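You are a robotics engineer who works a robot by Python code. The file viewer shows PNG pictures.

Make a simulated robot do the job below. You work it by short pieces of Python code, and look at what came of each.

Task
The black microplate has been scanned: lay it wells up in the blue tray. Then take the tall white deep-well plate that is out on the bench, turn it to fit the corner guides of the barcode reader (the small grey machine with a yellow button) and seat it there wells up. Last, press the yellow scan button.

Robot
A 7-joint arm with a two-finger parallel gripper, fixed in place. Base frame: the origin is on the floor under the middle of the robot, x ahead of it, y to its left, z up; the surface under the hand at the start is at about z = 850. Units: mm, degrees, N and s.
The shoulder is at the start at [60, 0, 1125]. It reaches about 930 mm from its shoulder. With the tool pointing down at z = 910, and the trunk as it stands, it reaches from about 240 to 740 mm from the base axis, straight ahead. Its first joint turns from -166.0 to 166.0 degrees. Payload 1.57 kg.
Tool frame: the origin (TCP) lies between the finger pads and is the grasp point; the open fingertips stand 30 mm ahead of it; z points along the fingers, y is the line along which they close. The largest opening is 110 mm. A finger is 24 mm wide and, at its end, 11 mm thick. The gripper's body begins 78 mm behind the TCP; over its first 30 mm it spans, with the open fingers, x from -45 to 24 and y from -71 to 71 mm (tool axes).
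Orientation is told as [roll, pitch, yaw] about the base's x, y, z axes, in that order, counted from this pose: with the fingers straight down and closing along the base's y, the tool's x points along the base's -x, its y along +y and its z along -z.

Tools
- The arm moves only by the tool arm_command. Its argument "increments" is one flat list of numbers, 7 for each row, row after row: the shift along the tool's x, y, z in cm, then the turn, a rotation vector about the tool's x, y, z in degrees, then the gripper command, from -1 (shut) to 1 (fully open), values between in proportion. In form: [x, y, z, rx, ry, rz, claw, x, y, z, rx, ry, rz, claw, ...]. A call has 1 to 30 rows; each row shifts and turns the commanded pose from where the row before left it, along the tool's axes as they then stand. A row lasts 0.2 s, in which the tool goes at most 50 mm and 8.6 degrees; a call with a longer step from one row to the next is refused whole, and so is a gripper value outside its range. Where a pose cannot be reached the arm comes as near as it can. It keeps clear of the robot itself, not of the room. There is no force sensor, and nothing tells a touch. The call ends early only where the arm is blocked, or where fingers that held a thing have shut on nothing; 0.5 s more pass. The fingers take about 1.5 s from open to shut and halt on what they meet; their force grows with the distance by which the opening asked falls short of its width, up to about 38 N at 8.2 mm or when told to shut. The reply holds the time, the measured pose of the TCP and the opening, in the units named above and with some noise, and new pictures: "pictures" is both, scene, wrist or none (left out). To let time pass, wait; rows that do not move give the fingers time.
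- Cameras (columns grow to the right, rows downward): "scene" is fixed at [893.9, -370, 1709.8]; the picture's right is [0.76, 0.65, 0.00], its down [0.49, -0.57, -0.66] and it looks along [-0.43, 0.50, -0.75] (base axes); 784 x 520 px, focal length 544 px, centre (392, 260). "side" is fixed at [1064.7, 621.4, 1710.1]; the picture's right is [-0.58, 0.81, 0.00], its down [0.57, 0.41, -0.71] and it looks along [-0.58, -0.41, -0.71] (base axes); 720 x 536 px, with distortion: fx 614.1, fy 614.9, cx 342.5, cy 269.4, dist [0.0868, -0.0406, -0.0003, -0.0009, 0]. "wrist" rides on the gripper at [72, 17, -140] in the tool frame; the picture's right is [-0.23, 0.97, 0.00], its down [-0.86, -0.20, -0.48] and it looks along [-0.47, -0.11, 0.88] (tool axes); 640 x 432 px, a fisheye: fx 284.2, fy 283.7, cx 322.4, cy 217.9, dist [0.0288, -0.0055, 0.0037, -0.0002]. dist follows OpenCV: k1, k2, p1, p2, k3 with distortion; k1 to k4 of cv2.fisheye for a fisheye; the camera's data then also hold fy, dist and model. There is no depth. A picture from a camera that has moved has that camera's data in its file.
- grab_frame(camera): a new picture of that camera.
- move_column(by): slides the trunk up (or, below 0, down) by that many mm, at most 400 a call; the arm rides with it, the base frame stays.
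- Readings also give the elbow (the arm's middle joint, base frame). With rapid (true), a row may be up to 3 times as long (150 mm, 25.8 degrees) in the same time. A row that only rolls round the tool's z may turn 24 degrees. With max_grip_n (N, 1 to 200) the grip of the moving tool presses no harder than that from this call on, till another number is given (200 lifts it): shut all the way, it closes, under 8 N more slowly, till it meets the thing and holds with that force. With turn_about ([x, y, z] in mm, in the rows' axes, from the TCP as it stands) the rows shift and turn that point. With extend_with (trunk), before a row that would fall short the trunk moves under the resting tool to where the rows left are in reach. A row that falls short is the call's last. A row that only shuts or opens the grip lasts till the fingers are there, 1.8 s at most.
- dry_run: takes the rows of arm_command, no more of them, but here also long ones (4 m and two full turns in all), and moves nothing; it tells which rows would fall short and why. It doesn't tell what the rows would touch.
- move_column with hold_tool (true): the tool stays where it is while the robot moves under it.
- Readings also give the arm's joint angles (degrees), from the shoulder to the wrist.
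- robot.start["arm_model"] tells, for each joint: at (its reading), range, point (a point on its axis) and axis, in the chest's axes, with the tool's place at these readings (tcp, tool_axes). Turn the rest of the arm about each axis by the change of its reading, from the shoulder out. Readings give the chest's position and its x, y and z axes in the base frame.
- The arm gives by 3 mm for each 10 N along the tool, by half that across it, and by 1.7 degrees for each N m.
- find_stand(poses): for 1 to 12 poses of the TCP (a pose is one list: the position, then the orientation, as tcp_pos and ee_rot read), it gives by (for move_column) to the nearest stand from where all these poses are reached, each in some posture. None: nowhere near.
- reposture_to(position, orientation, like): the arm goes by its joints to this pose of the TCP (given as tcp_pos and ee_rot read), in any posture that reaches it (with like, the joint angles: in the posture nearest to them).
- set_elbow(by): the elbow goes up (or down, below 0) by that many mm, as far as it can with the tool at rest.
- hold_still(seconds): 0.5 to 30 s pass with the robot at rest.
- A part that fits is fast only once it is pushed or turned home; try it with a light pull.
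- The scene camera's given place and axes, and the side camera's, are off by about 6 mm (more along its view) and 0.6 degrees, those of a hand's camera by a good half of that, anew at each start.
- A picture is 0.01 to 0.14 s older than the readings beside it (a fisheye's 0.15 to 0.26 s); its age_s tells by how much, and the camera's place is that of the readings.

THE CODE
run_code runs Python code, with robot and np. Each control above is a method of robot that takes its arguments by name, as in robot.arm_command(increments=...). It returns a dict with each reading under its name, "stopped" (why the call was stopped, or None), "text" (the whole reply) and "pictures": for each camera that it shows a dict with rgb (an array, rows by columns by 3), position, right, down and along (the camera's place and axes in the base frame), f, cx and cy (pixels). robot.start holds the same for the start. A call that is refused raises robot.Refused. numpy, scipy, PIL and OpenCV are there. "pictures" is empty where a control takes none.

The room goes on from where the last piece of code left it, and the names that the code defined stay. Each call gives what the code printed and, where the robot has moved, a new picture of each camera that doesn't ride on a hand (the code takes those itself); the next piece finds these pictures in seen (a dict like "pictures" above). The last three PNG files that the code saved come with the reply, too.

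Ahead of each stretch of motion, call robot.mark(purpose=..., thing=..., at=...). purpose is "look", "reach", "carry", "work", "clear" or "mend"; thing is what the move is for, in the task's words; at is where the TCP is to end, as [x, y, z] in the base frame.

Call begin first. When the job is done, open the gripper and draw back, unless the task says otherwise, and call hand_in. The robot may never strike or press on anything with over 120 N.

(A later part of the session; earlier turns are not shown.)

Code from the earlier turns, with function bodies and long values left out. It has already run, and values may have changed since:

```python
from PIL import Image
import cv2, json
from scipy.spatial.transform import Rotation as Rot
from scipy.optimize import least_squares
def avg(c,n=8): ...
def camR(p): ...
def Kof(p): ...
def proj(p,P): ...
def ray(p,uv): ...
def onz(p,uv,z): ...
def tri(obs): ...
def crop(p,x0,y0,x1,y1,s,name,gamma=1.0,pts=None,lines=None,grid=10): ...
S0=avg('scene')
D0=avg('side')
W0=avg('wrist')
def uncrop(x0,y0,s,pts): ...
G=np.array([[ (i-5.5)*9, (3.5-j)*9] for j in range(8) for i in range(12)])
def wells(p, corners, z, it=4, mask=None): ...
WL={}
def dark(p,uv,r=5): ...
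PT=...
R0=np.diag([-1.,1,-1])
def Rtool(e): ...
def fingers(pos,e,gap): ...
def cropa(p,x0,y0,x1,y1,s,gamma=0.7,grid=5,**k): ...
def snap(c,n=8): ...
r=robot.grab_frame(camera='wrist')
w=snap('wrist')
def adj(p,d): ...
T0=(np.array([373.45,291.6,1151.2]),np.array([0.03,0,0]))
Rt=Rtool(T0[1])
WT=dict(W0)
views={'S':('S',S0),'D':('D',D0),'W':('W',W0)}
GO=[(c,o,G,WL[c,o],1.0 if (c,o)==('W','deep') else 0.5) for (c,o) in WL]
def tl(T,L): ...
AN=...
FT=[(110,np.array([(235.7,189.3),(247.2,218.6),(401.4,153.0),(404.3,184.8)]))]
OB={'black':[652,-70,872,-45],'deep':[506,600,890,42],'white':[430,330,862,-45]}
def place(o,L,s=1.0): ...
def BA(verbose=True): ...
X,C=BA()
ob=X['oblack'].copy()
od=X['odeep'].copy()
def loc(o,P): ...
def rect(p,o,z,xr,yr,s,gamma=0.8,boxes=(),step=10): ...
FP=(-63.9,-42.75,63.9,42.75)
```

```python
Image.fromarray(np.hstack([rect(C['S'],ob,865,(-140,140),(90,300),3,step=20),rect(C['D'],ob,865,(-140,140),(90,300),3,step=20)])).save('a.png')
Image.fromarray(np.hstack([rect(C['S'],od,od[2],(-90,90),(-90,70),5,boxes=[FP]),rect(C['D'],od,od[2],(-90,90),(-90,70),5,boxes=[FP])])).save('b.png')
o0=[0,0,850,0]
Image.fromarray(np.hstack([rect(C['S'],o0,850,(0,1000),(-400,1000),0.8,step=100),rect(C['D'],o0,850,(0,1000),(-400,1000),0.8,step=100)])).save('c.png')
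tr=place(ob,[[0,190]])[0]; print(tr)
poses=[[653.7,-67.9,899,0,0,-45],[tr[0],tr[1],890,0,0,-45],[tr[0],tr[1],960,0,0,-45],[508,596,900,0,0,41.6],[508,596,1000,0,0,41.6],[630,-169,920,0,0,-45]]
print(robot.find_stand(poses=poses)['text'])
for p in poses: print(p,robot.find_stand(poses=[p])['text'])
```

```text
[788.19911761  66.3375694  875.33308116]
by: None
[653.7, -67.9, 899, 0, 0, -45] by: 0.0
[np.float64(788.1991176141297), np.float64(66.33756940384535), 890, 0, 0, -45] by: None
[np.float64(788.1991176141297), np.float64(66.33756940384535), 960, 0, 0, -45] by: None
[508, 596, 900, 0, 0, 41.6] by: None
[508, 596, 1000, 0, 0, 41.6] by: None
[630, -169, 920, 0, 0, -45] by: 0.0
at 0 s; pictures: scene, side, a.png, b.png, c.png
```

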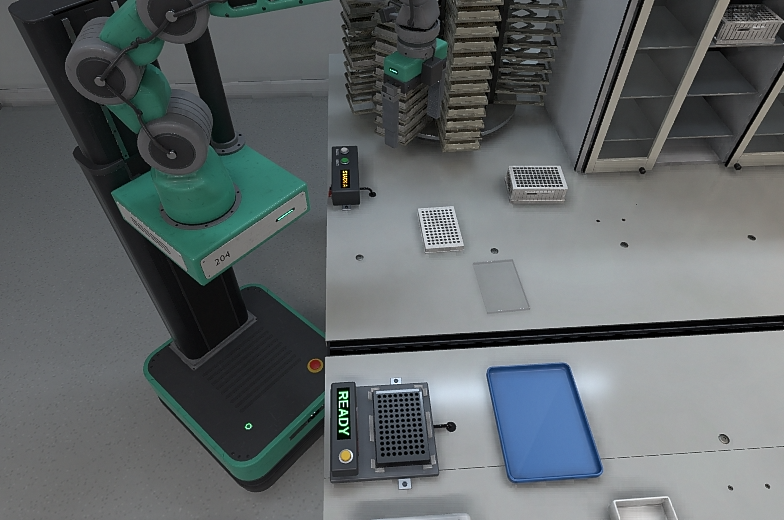

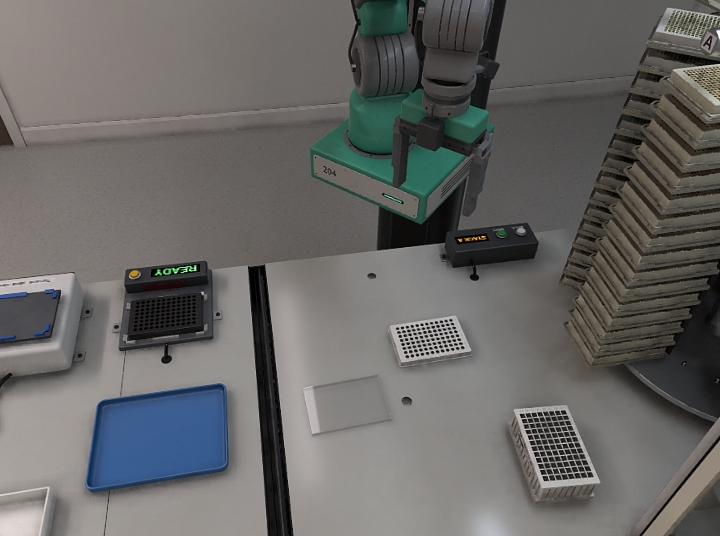

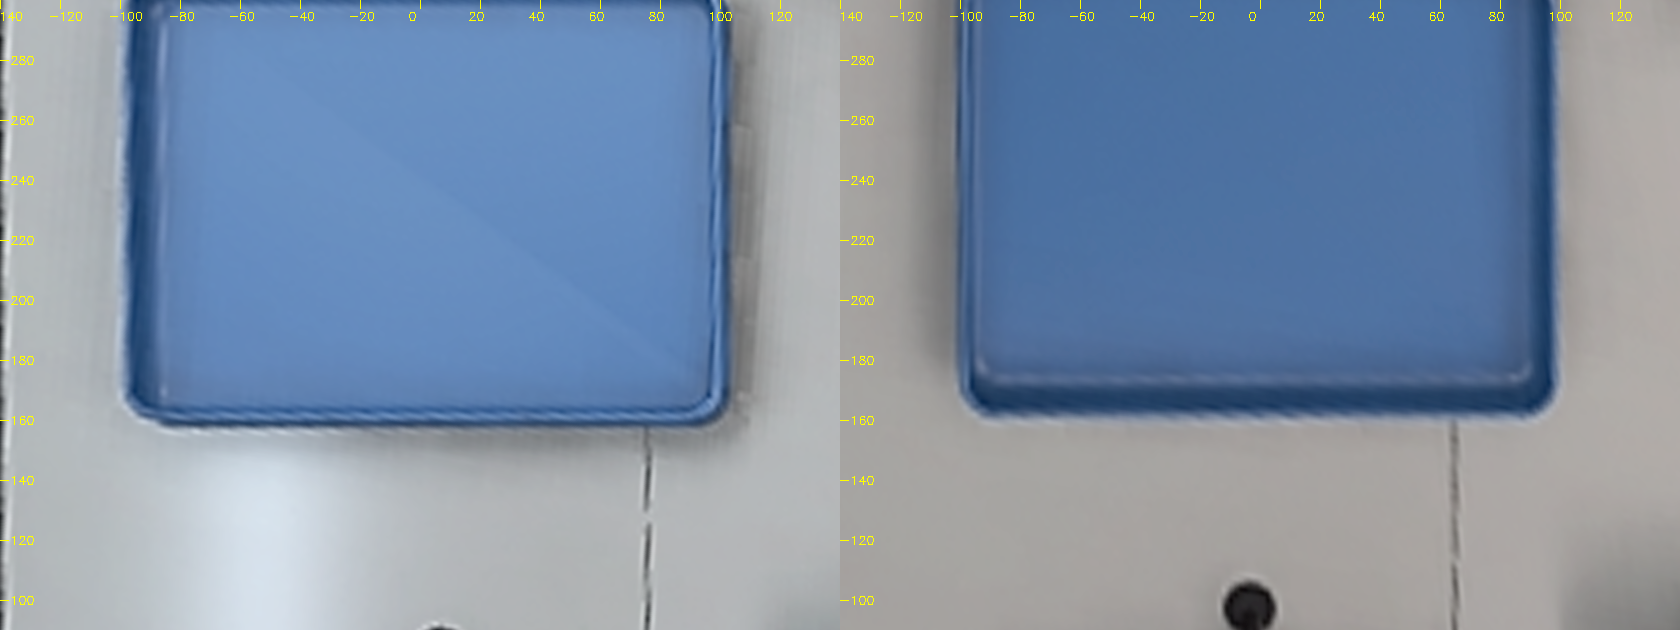

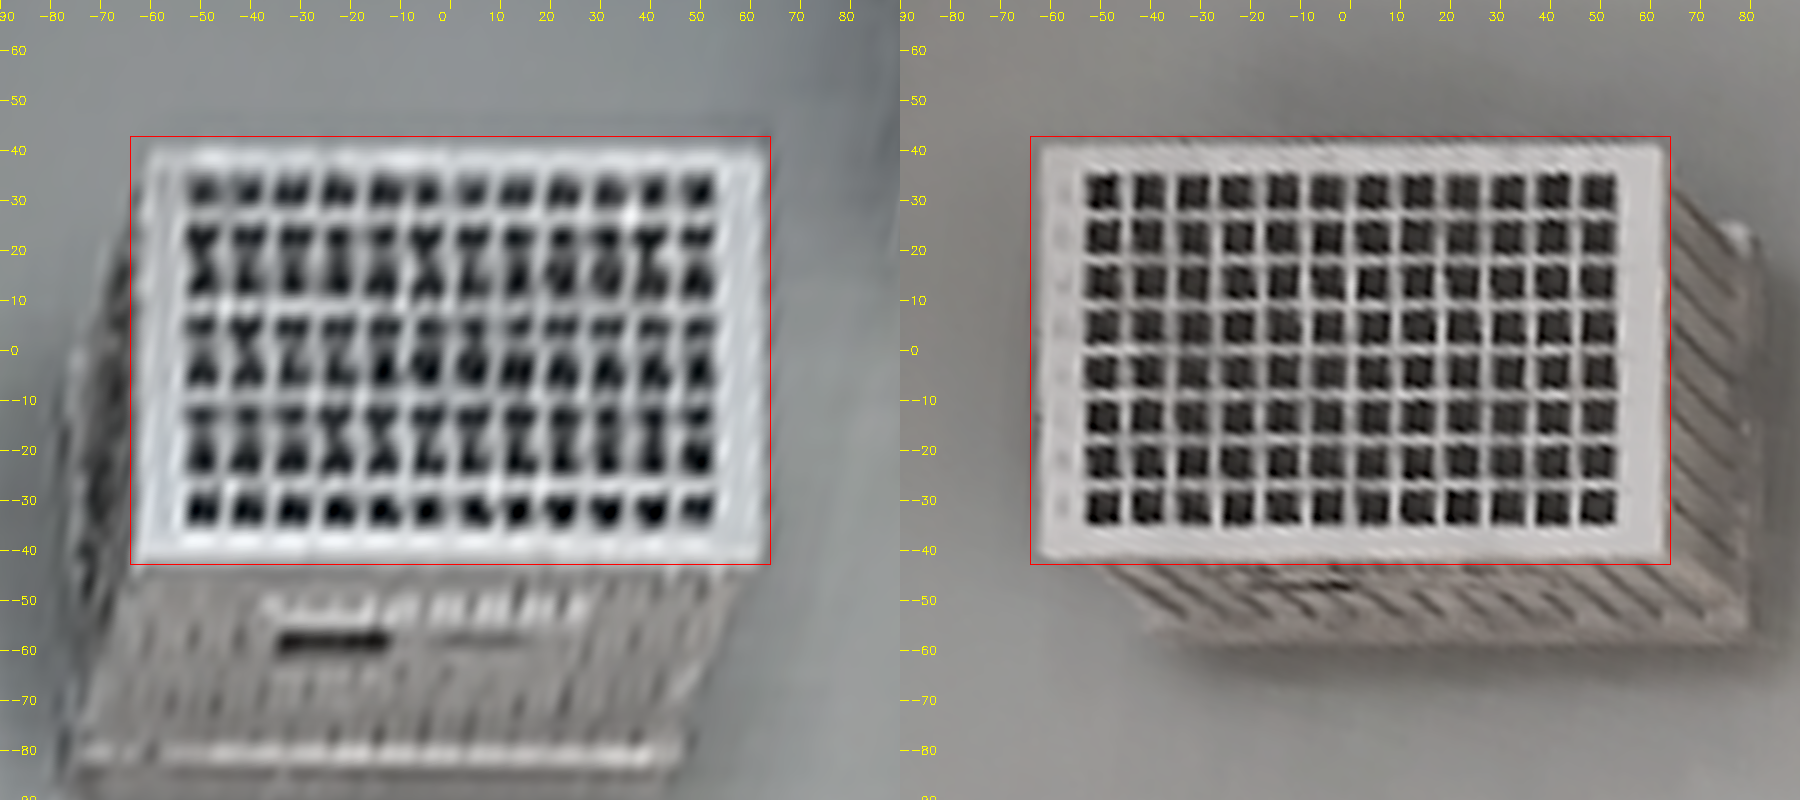

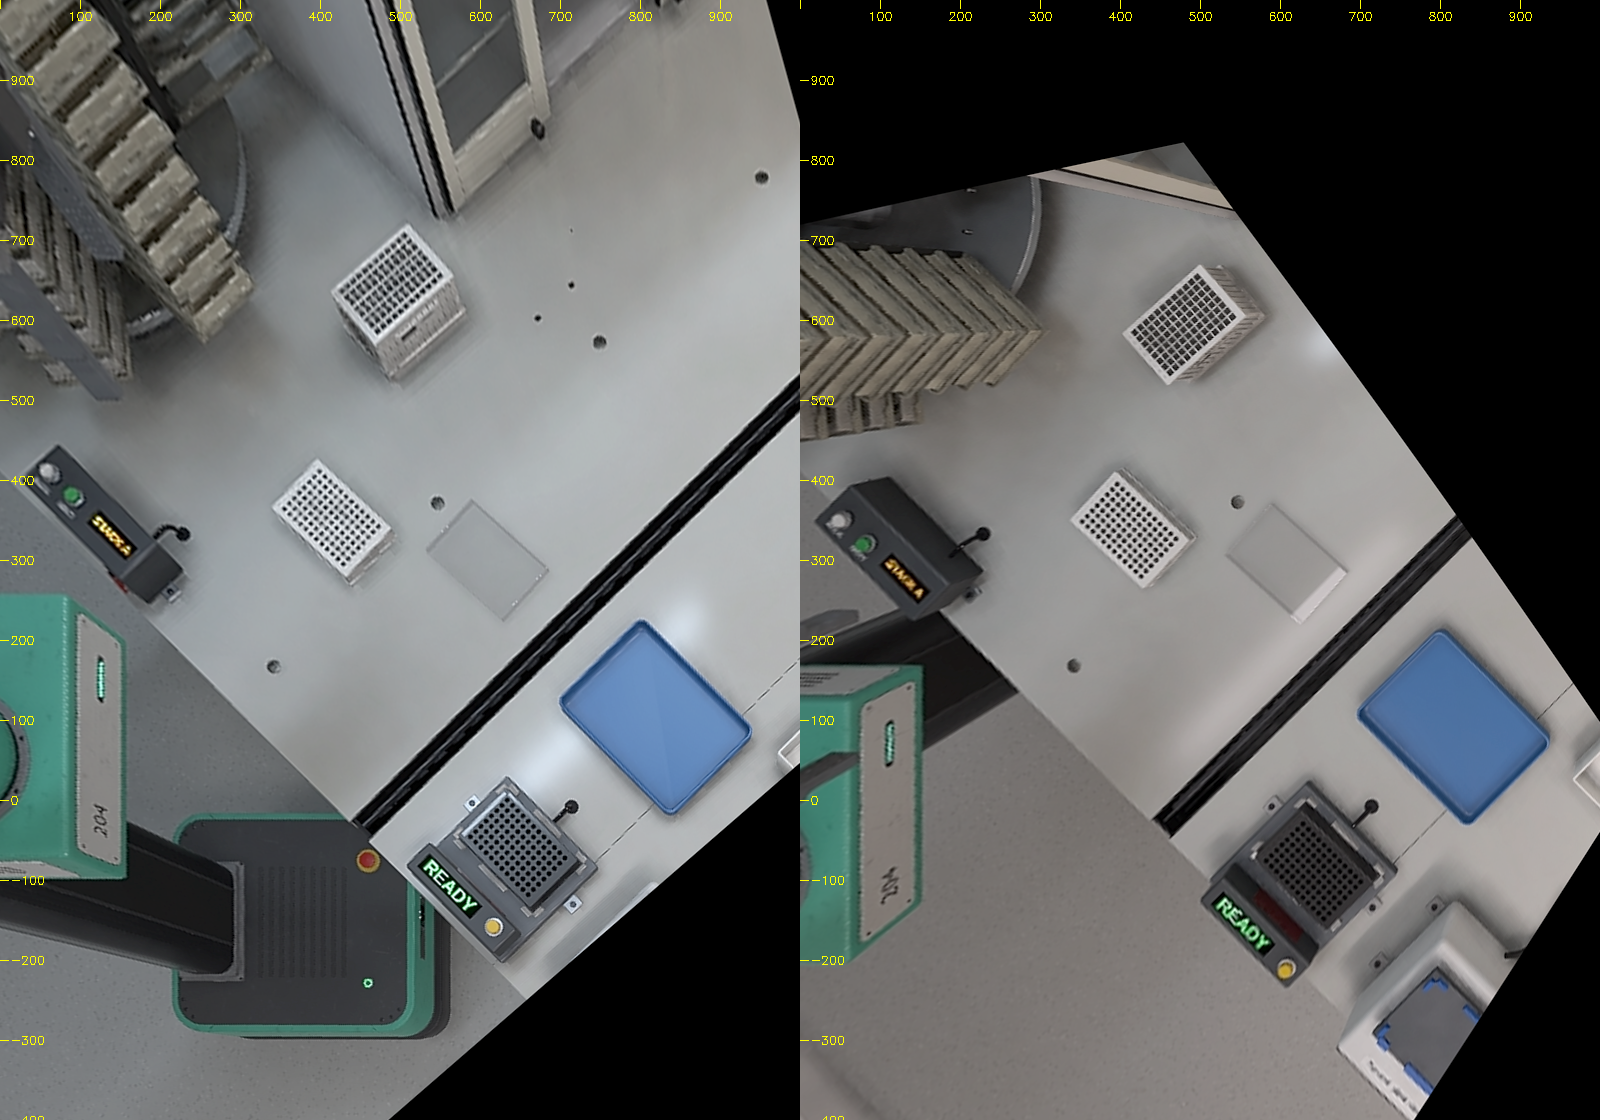

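```python
AM=robot.start['arm_model']; AP=np.array(AM['point']); AA=np.array(AM['axis']); AA/=np.linalg.norm(AA,axis=1)[:,None]; Aq=np.array(AM['at']); AR=np.array(AM['range'])
CH=np.array([0.2,0.1,1124.2])
def fk(q,pts=False):
    R=np.eye(3); t=np.zeros(3); J=[]
    for i in range(7):
        J.append(R@AP[i]+t+CH)
        Ri=Rot.from_rotvec(AA[i]*np.radians(q[i]-Aq[i])).as_matrix()
        t=t+R@(AP[i]-Ri@AP[i]); R=R@Ri
    p=R@np.array(AM['tcp'])+t+CH; Rr=R@np.array(AM['tool_axes']).T
    return (p,Rr,np.array(J)) if pts else (p,Rr)
def ik(p,R,q0=Aq):
    def f(q):
        a,b=fk(q); return np.r_[a-p,200*Rot.from_matrix(b@R.T).as_rotvec(),0.002*(q-q0)]
    s=least_squares(f,np.clip(q0,AR[:,0]+.1,AR[:,1]-.1),bounds=(AR[:,0],AR[:,1])); return s.x,np.linalg.norm(s.fun[:6])
print(Rtool([0,-30,-45]))
for name,xy,z,yaw in [('tray c',place(ob,[[0,232]])[0],882,-45),('tray -15',place(ob,[[-15,231]])[0],882,-45),('tray -30',place(ob,[[-30,231]])[0],882,-45),('tray -50',place(ob,[[-50,231]])[0],882,-45),('deep',od[:3],895,41.6),('deep-12',place(od,[[-12,0]])[0],895,41.6),('reader',ob[:3],900,-45)]:
    for t in [15,20,25,30,35,40,45]:
        q,e=ik(np.array([xy[0],xy[1],z]),Rtool([0,-t,yaw])); print(name,t,q.round(0),round(e,1))
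```

```text
[[-0.61237244  0.70710678  0.35355339]
 [ 0.61237244  0.70710678 -0.35355339]
 [-0.5        -0.         -0.8660254 ]]
tray c 15 [-13.  89. -13.  24.  26.  64.  33.] 29.8
tray c 20 [-15.  89. -13.  25.  32.  60.  28.] 25.5
tray c 25 [-17.  89. -13.  26.  38.  55.  25.] 21.6
tray c 30 [-19.  89. -13.  26.  43.  51.  23.] 18.2
tray c 35 [-21.  90. -13.  26.  47.  46.  22.] 15.3
tray c 40 [-22.  92. -13.  26.  51.  42.  21.] 12.9
tray c 45 [-24.  93. -13.  26.  54.  37.  20.] 11.1
tray -15 15 [-14.  88. -13.  24.  28.  65.  32.] 24.6
tray -15 20 [-17.  88. -13.  26.  34.  60.  28.] 20.7
tray -15 25 [-19.  88. -13.  27.  40.  56.  25.] 17.1
tray -15 30 [-20.  89. -13.  27.  45.  51.  23.] 14.0
tray -15 35 [-22.  90. -13.  27.  49.  47.  21.] 11.3
tray -15 40 [-24.  91. -13.  27.  53.  42.  21.] 9.1
tray -15 45 [-25.  93. -13.  26.  56.  37.  20.] 7.5
tray -30 15 [-16.  88. -13.  25.  29.  65.  32.] 20.2
tray -30 20 [-18.  88. -13.  27.  36.  61.  28.] 16.6
tray -30 25 [-20.  88. -13.  27.  42.  56.  25.] 13.4
tray -30 30 [-22.  89. -13.  28.  47.  52.  23.] 10.5
tray -30 35 [-24.  90. -13.  27.  51.  47.  21.] 8.0
tray -30 40 [-25.  91. -13.  27.  54.  43.  21.] 6.0
tray -30 45 [-27.  93. -13.  27.  57.  38.  20.] 4.7
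tray -50 15 [-18.  87. -13.  26.  32.  66.  31.] 14.7
tray -50 20 [-20.  87. -13.  28.  39.  62.  27.] 11.5
tray -50 25 [-22.  87. -13.  28.  44.  57.  25.] 8.7
tray -50 30 [-24.  88. -13.  28.  49.  52.  23.] 6.1
tray -50 35 [-25.  89. -13.  28.  53.  48.  21.] 4.0
tray -50 40 [-27.  91. -13.  28.  57.  43.  21.] 2.3
tray -50 45 [-29.  92. -13.  27.  60.  38.  20.] 1.2
deep 15 [-55.  77.   4.  17.   9.  67.   5.] 0.0
deep 20 [-55.  62.  25.  17.   9.  57.   6.] 0.0
deep 25 [-56.  52.  37.  18.   9.  49.   6.] 0.0
deep 30 [-56.  45.  46.  19.  10.  41.   7.] 0.0
deep 35 [-57.  40.  53.  20.  10.  33.   7.] 0.0
deep 40 [-58.  35.  59.  21.  11.  25.   7.] 0.0
deep 45 [-58.  32.  64.  22.  12.  18.   8.] 0.0
deep-12 15 [-55.  66.  18.  17.   8.  64.   6.] 0.0
deep-12 20 [-56.  55.  33.  17.   8.  55.   6.] 0.0
deep-12 25 [-56.  47.  43.  19.   9.  47.   7.] 0.0
deep-12 30 [-57.  40.  50.  20.  10.  39.   7.] 0.0
deep-12 35 [-57.  35.  57.  22.  11.  32.   7.] 0.0
deep-12 40 [-58.  31.  62.  23.  11.  24.   8.] 0.0
deep-12 45 [-58.  28.  67.  24.  12.  17.   8.] 0.0
reader 15 [-0. 15. 69. 30. 18. 53. 30.] 0.0
reader 20 [-2. 12. 73. 32. 22. 48. 29.] 0.0
reader 25 [-4.  8. 76. 34. 26. 42. 29.] 0.0
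reader 30 [-6.  6. 79. 35. 29. 37. 29.] 0.0
reader 35 [-8.  4. 81. 36. 33. 31. 30.] 0.0
reader 40 [-10.   3.  83.  37.  36.  26.  31.] 0.0
reader 45 [-12.   3.  85.  38.  39.  20.  32.] 0.0
at 0 s; pictures: none, as the robot has not moved
```

```python
Image.fromarray(np.hstack([rect(C['S'],ob,866,(-112,112),(145,320),4,step=10),rect(C['D'],ob,866,(-112,112),(145,320),4,step=10)])).save('a.png')
Image.fromarray(np.hstack([rect(C['S'],ob,853,(-112,112),(145,320),4,step=10),rect(C['D'],ob,853,(-112,112),(145,320),4,step=10)])).save('b.png')
def margin(p,R,q0=np.array([-25,60,20,25,50,45,20.])):
    d=np.r_[p[:2]-[60,0],0]; d/=np.linalg.norm(d)
    def f(x):
        a,b=fk(x[:7]); return np.r_[a-p-d*x[7],400*Rot.from_matrix(b@R.T).as_rotvec(),0.03*(x[7]-200)]
    s=least_squares(f,np.r_[q0,0],bounds=(np.r_[AR[:,0],-300],np.r_[AR[:,1],300])); return s.x[7]
for a in [0,10,16]:
    hx=63.9*np.cos(np.radians(a))+42.75*np.sin(np.radians(a)); hy=max(63.9*np.sin(np.radians(a))+42.75*np.cos(np.radians(a)),58)
    c=place(ob,[[-90+hx,169+hy]])[0]; o=[c[0],c[1],0,-45+a]
    for g in [0,-32]:
        row=[]
        for t in [25,30,35,40,45,50]:
            s,cs=np.sin(np.radians(t)),np.cos(np.radians(t))
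            p=place(o,[[g-30*s+11*cs,0,858+30*cs+12*s]])[0]
            row.append(round(margin(p,Rtool([0,-t,-45+a]))))
        print(a,g,row)
```

```text
0 0 [-22, -15, -9, -5, -1, 1]
0 -32 [-8, -3, 2, 6, 9, 10]
10 0 [-3, 9, 19, 29, 36, 42]
10 -32 [17, 27, 37, 46, 53, 58]
16 0 [7, 21, 34, 46, 56, 64]
16 -32 [30, 43, 55, 66, 76, 83]
at 0 s; pictures: a.png, b.png
```

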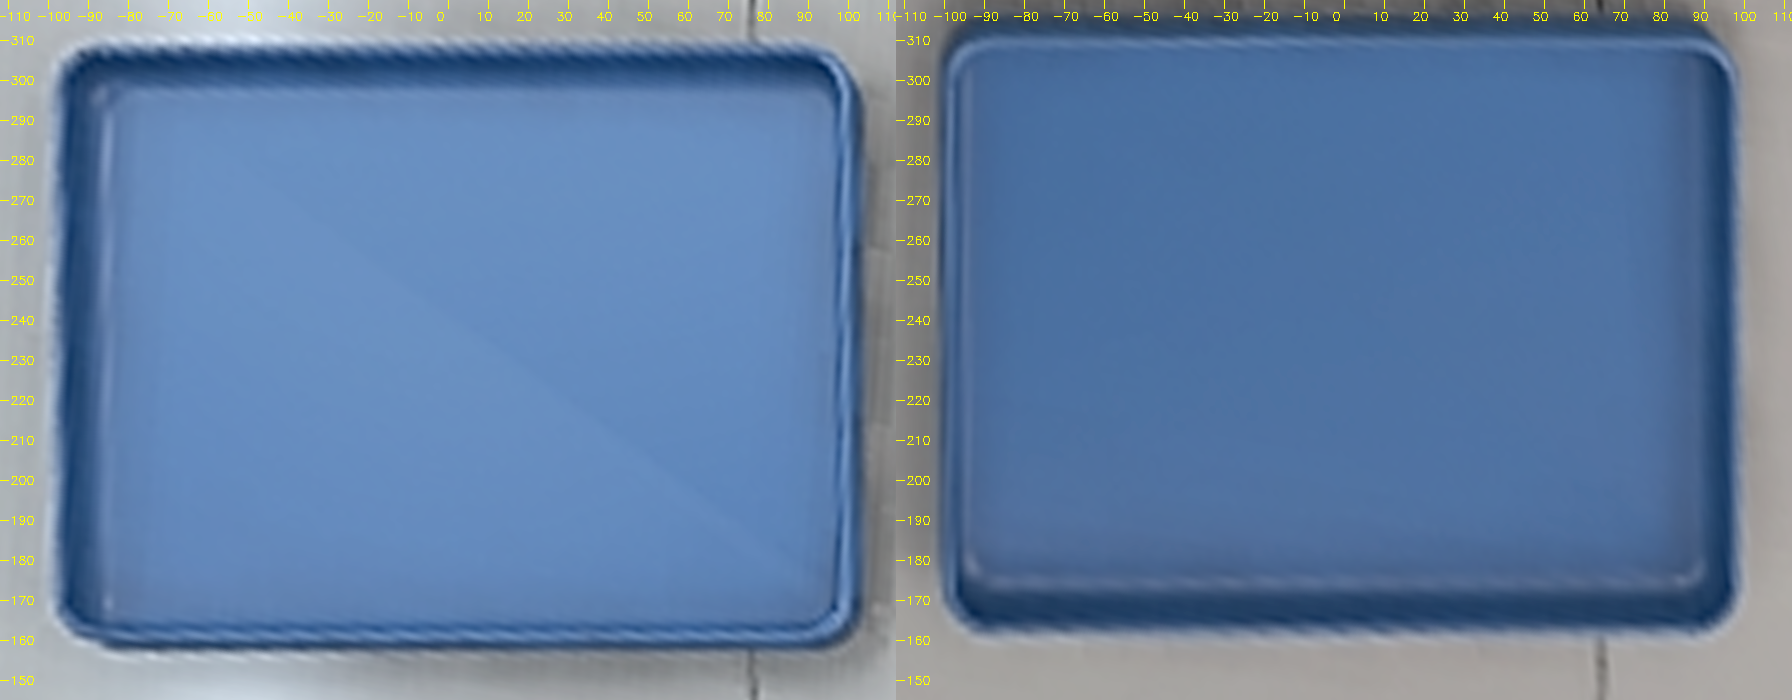

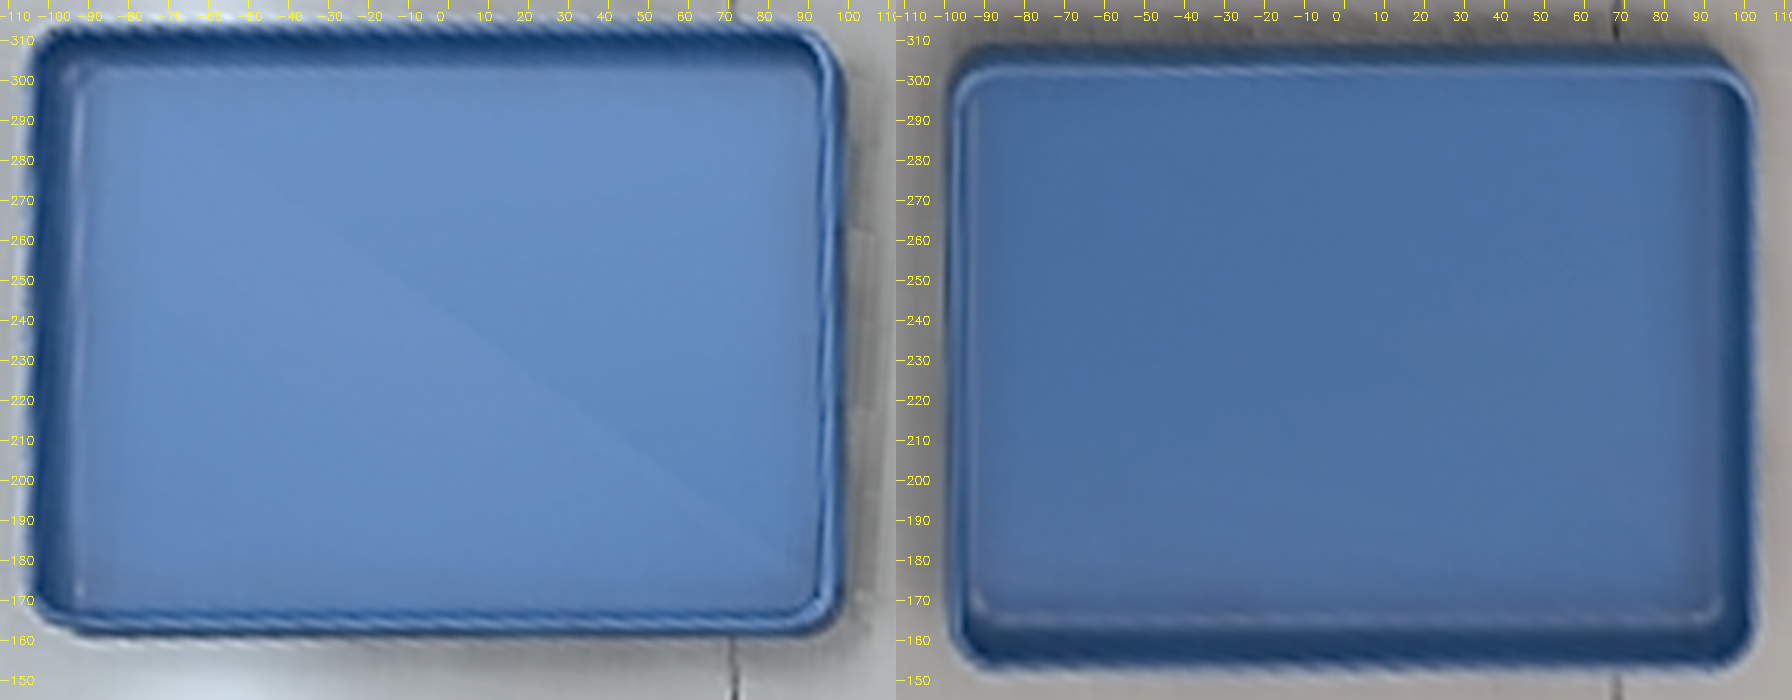

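```python
from scipy.spatial.transform import Slerp
from scipy.ndimage import gaussian_filter1d
def gp(o,xc,zc,t,y=0):
    # TCP pose with the fingers' lowest corner at plate-local xc and height zc, lean t
    s,c=np.sin(np.radians(t)),np.cos(np.radians(t)); oo=np.array(o,float); oo[2]=0
    return place(oo,[[xc-30*s+12*c,y,zc+30*c+12*s]])[0],Rtool([0,-t,o[3]])
def eul(R): return Rot.from_matrix(R@R0).as_euler('xyz',degrees=True)
claw=lambda gap:float(np.clip(gap/55-1,-1,1))
def up(P,dz): return (P[0]+np.array([0,0,dz]),P[1])
def path(way,v=44,w=7.5,acc=14,blend=18,vend=None):
    # way: list of (pos,R,gap); rounded corners, ramped speed; one pose per row
    L=[0]
    for a,b in zip(way[:-1],way[1:]):
        ang=np.degrees(Rot.from_matrix(a[1].T@b[1]).magnitude()); L.append(L[-1]+max(np.linalg.norm(b[0]-a[0]),ang*v/w,1e-3))
    n=max(int(L[-1]*4),20); s=np.linspace(0,L[-1],n); ds=s[1]
    V=np.array([np.r_[q[0],eul(q[1]),q[2]] for q in way]); Y=np.array([np.interp(s,L,V[:,k]) for k in range(7)]).T
    if len(way)>2 and blend:
        Z=np.vstack([2*Y[0]-Y[:0:-1],Y,2*Y[-1]-Y[-2::-1]]); Y=gaussian_filter1d(Z,blend/ds,axis=0)[n-1:2*n-1]
    sm=(s[1:]+s[:-1])/2; sp=np.minimum(v,np.minimum(np.sqrt(2*acc*sm),np.sqrt(2*(vend or acc)*(L[-1]-sm))))
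    t=np.r_[0,np.cumsum(ds/sp)]; N=int(np.ceil(t[-1])); si=np.interp(np.arange(1,N+1)/N*t[-1],t,s)
    Q=np.array([np.interp(si,s,Y[:,k]) for k in range(7)]).T
    return [(q[:3],Rtool(q[3:6]),q[6]) for q in Q]
def rows(cur,ps):
    out=[];p,R=cur[:2]
    for q,S,g in ps:
        out+=list(R.T@(q-p)/10)+list(np.degrees(Rot.from_matrix(R.T@S).as_rotvec()))+[claw(g)]; p,R=q,S
    return [float(x) for x in out]
cur=(T0[0].copy(),Rtool([0,0,0]),110)
LOG=[]
def go(ps,**k):
    global cur,last
    r=robot.arm_command(increments=rows(cur,ps),**k); cur=ps[-1]; last=r; LOG.append((cur,r))
    print(r['text']); print('stopped',r['stopped'],'| cmd',cur[0].round(1),eul(cur[1]).round(2),'| err',(np.array(r['tcp_pos'])-cur[0]).round(1)); return r
GB=gp(ob,-31,865,30)
ct=place(ob,[[-11,232]])[0]; ot=np.array([ct[0],ct[1],0,ob[3]+14]); GT=gp(ot,-31,856.5,30)
GD=gp(od,-10,868,25); GR=gp(ob,-10,880,25)
P6=lambda P:[float(x) for x in np.r_[P[0],eul(P[1])]]
for n,P in [('GB',GB),('GT',GT),('GT+',up(GT,60)),('GD',GD),('GD+',up(GD,80)),('GR',GR)]:
    print(n,np.round(P6(P),1),round(margin(*P)),ik(*P)[0].round(0),robot.find_stand(poses=[P6(P)])['text'])
ps=path([cur,(*up(GB,110),102),(*up(GB,45),102)],blend=25); print(len(ps))
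print(robot.dry_run(increments=rows(cur,ps))['text'])
print(robot.dry_run(increments=rows(cur,[(*P,100) for P in [up(GB,110),GB,up(GB,45),up(GT,50),GT,up(GT,70),up(GD,80),GD,up(GD,70),up(GR,60),GR]]))['text'])
Image.fromarray(np.hstack([cropa(S0,420,90,510,170,8,grid=10),cropa(D0,550,310,690,390,8,grid=10)])).save('a.png')
```

```text
GB [628.5 -42.6 897.    0.  -30.  -45.1] 189 [-10.  -1.  83.  39.  30.  36.  32.] by: 0.0
GT [779.7 122.2 888.5  -0.  -30.  -31.1] 30 [-21.  58.  30.  20.  35.  47.  21.] by: 0.0
GT+ [779.7 122.2 948.5  -0.  -30.  -31.1] 25 [-21.  55.  26.  22.  39.  51.  16.] by: 0.0
GD [499.4 587.8 900.3   0.  -25.   41.6] 54 [-56.  47.  42.  19.   9.  48.   7.] by: 0.0
GD+ [499.4 587.8 980.3   0.  -25.   41.6] 49 [-56.  41.  40.  19.  11.  55.   5.] by: 0.0
GR [645.4 -59.5 912.3  -0.  -25.  -45.1] 162 [-5.  5. 77. 35. 26. 43. 29.] by: 0.0
15
every row is in reach
every row is in reach
at 0 s; pictures: scene, side, a.png
```

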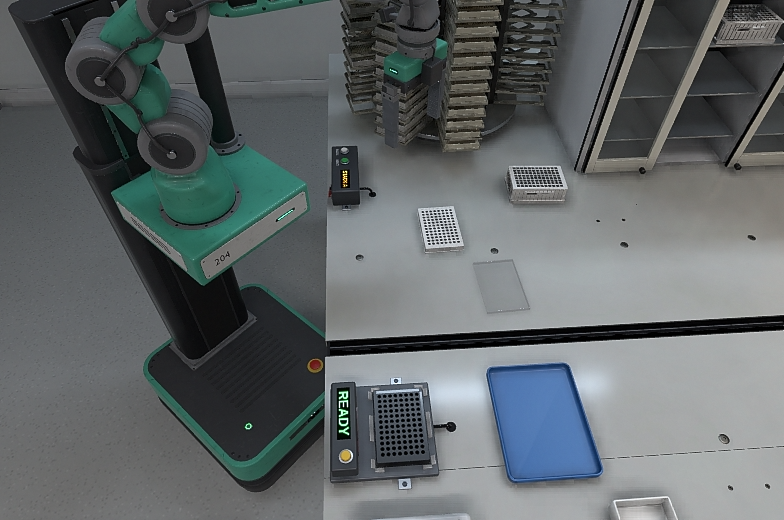

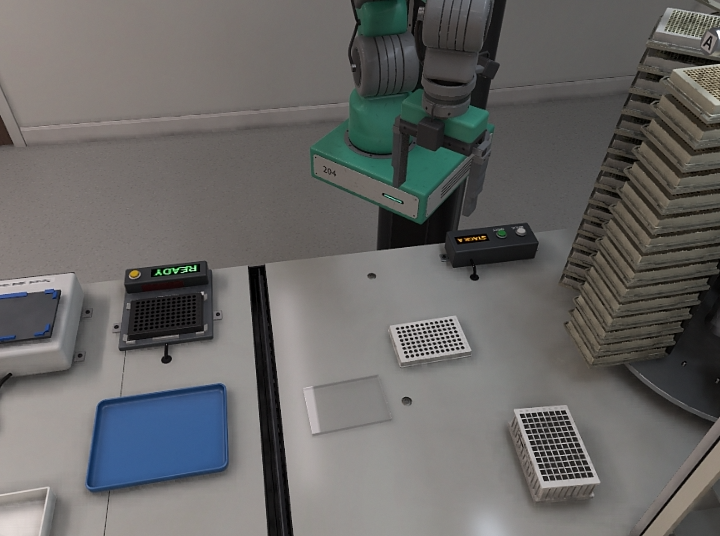

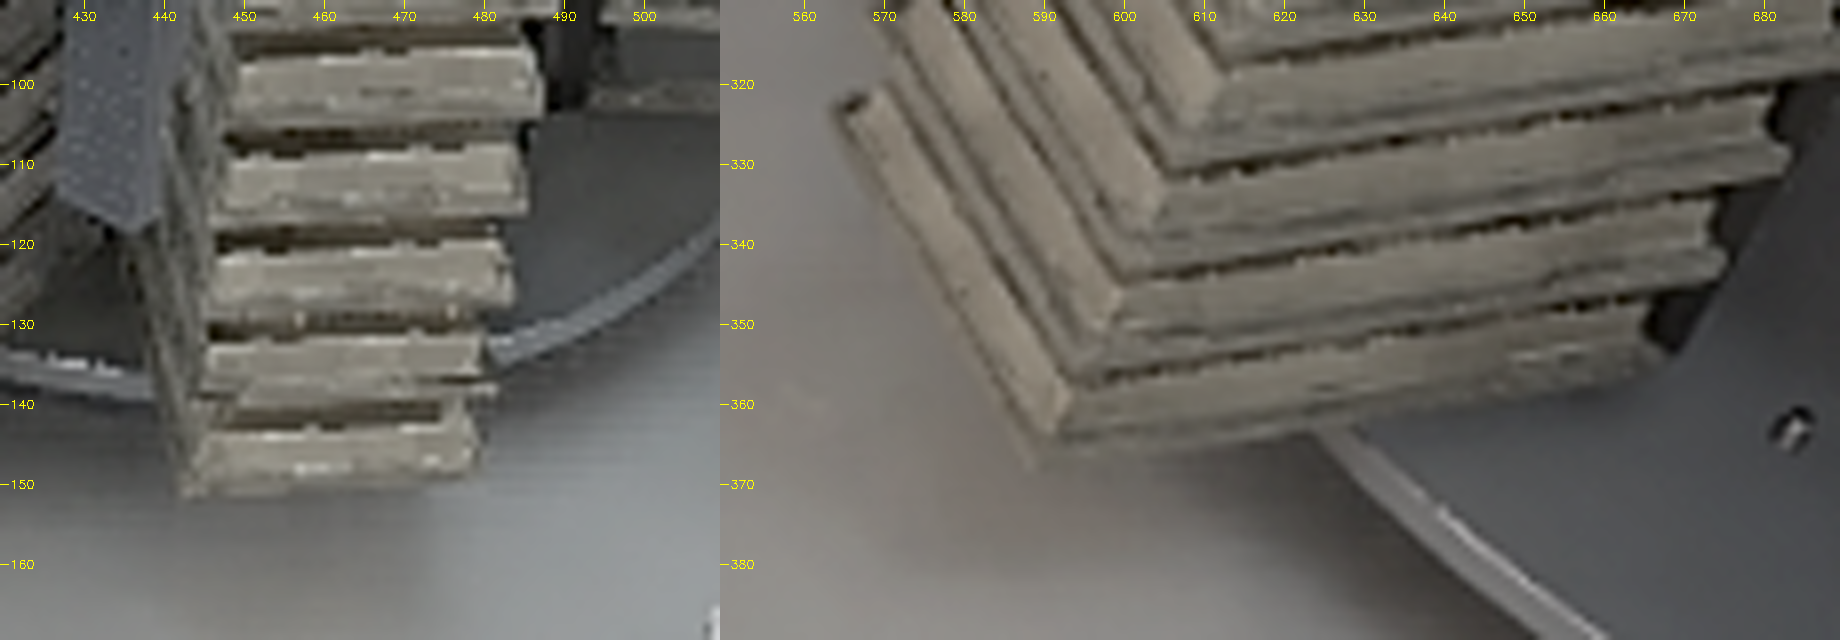

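```python
for a,b in [((442,151.5),(563,324)),((480,150),(588,368))]:
    P,e=tri([(C['S'],a),(C['D'],b)]); print('stack corner',P.round(0),loc(od,P).round(0),np.round(e,1))
robot.mark(purpose='reach',thing='black microplate',at=[float(x) for x in GB[0]])
r=go(ps)
W1=avg('wrist',3); S1=avg('scene',3); D1=avg('side',3)
T1=(np.array(r['tcp_pos']),np.array(r['ee_rot']))
Rt=Rtool(T1[1]); print(Rt.T@(W1['position']-T1[0]), camR(W1)@Rt)
w=adj(W1,X['cW'])
crop(W1,120,100,520,340,4,'a.png',0.7,pts=proj(w,place(ob,G)),grid=20)
F=fingers(T1[0],T1[1],r['finger_gap'])
Image.fromarray(np.hstack([cropa(S1,335,350,455,480,7,grid=10,lines=[proj(C['S'],f) for f in F]),cropa(D1,110,220,240,350,7,grid=10,lines=[proj(C['D'],f) for f in F])])).save('b.png')
```

```text
stack corner [287. 522. 895.] [[-214.   92.  895.]] [0.3 0.3]
stack corner [352. 588. 895.] [[-122.   98.  895.]] [0.7 0.7]
t: 3.6
tcp_pos: [627.9, -42.9, 944.1]
ee_rot: [0.0, -29.9, -45.1]
finger_gap: 101.0
joint angles: [-10.1, -4.8, 80.7, 41.0, 32.6, 40.1, 29.0]
elbow: [204.2, 28.5, 1282.9]
joints allow a turn about the tool's z of: [140.0, -200.0]
trunk travel left (down, up): [-532.0, 58.0]
chest position: [0.4, 0.2, 1124.3]
chest axes: [[1.0, 0.0, 0.0001], [0.0, 1.0, -0.0001], [-0.0001, 0.0001, 1.0]]
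stopped None | cmd [628.5 -42.6 942. ] [ -0.   -30.   -45.07] | err [-0.6 -0.3  2.1]
[  71.85431468   19.28730908 -138.10006216] [[-0.228869    0.97345619  0.00142572]
 [-0.85328647 -0.19991058 -0.48159937]
 [-0.46853087 -0.11143971  0.87639033]]
at 4 s; pictures: scene, side, a.png, b.png
```

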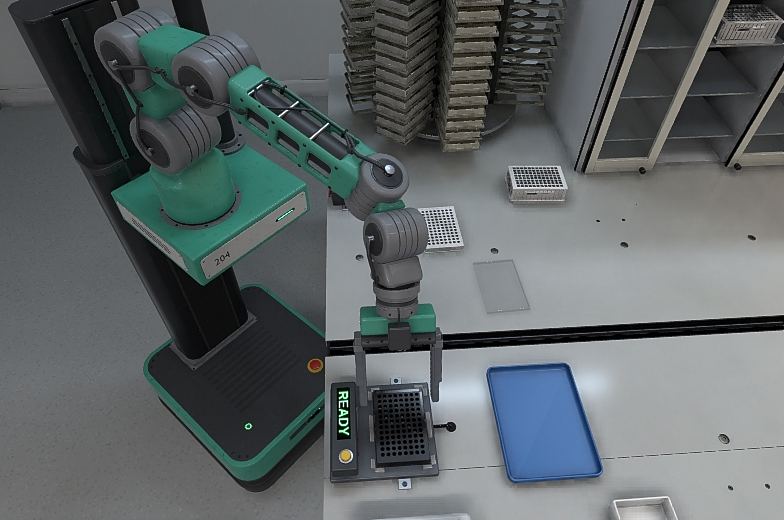

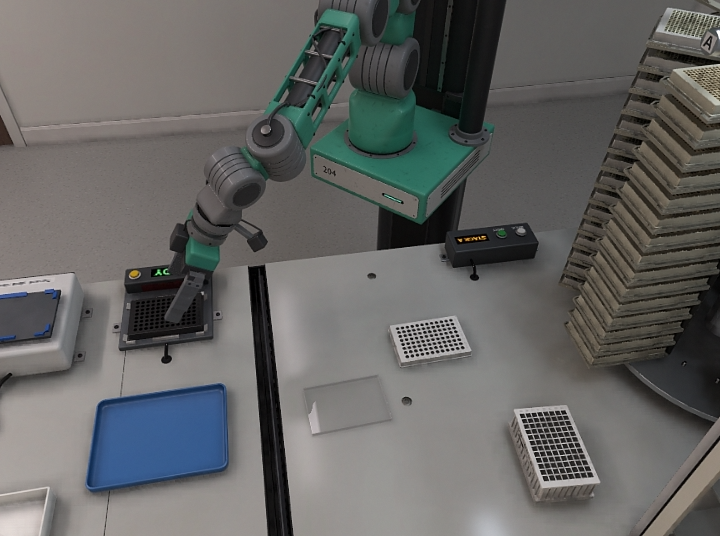

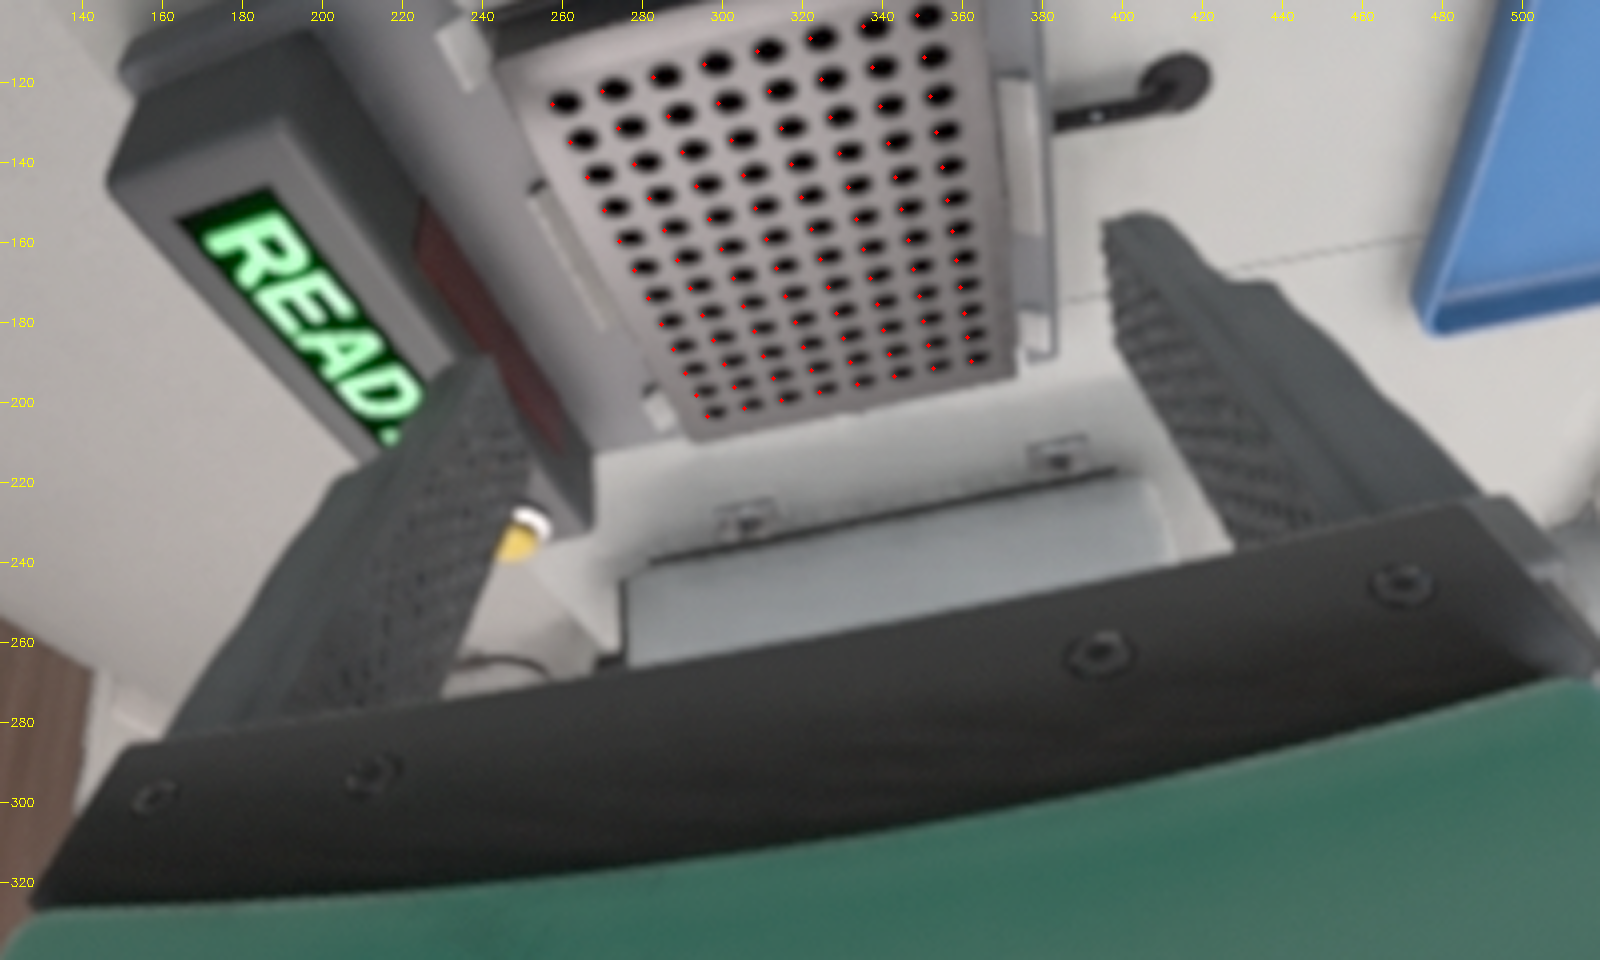

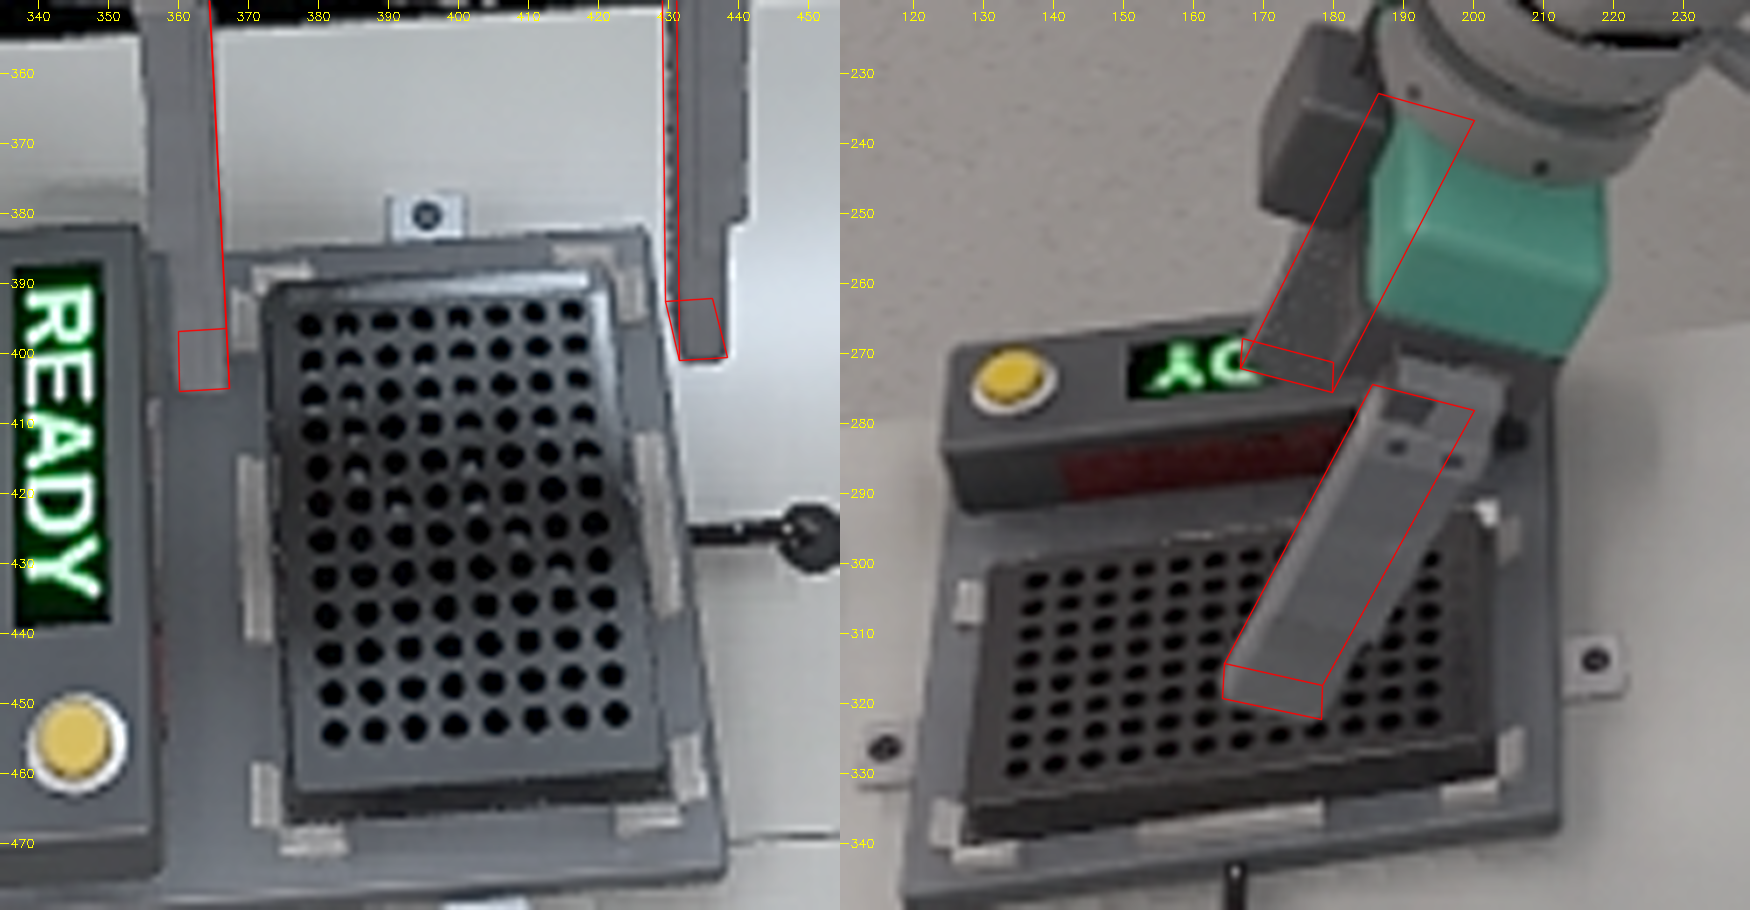

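```python
r=robot.hold_still(seconds=0.5); print(r['text'])
W1b=avg('wrist',1); print(W1['position'],W1b['position'])
Rt=Rtool(r['ee_rot']); print(Rt.T@(W1b['position']-r['tcp_pos']), camR(W1b)@Rt)
print(fk(np.array(r['joint angles']))[0], r['joint angles'], r['tcp_pos'])
for W in (W1,W1b):
    w=adj(W,X['cW'])
    uv,res=wells(w,uncrop(120,100,4,[(926,17),(978,359),(714,413),(566,102)]),875.3); print(res.mean(),res.max(),uv.mean(0))
crop(W1b,220,70,400,220,8,'a.png',0.8,pts=uv,grid=20)
```

```text
t: 4.2
tcp_pos: [628.0, -42.9, 944.0]
ee_rot: [0.0, -29.9, -45.1]
finger_gap: 101.0
joint angles: [-10.1, -4.8, 80.7, 40.9, 32.6, 40.1, 28.9]
elbow: [204.2, 28.5, 1282.9]
trunk travel left (down, up): [-532.0, 58.0]
chest position: [0.5, 0.2, 1124.3]
chest axes: [[1.0, 0.0, 0.0], [0.0, 1.0, -0.0001], [0.0, 0.0001, 1.0]]
[ 549.    63.6 1028. ] [ 549.1   63.6 1027.9]
[  71.85431468   19.28730908 -138.10006216] [[-0.22851854  0.97353866  0.00132411]
 [-0.85324536 -0.19962683 -0.48178988]
 [-0.46877675 -0.11122771  0.87628577]]
[629.59057292 -42.59688949 943.67692515] [-10.1, -4.8, 80.7, 40.9, 32.6, 40.1, 28.9] [628.0, -42.9, 944.0]
0.05439330454186173 0.16642501809194166 [319.62410192 158.79087446]
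0.05196585641787812 0.14914515705148573 [319.85557444 158.96114322]
at 4 s; pictures: scene, side, a.png
```

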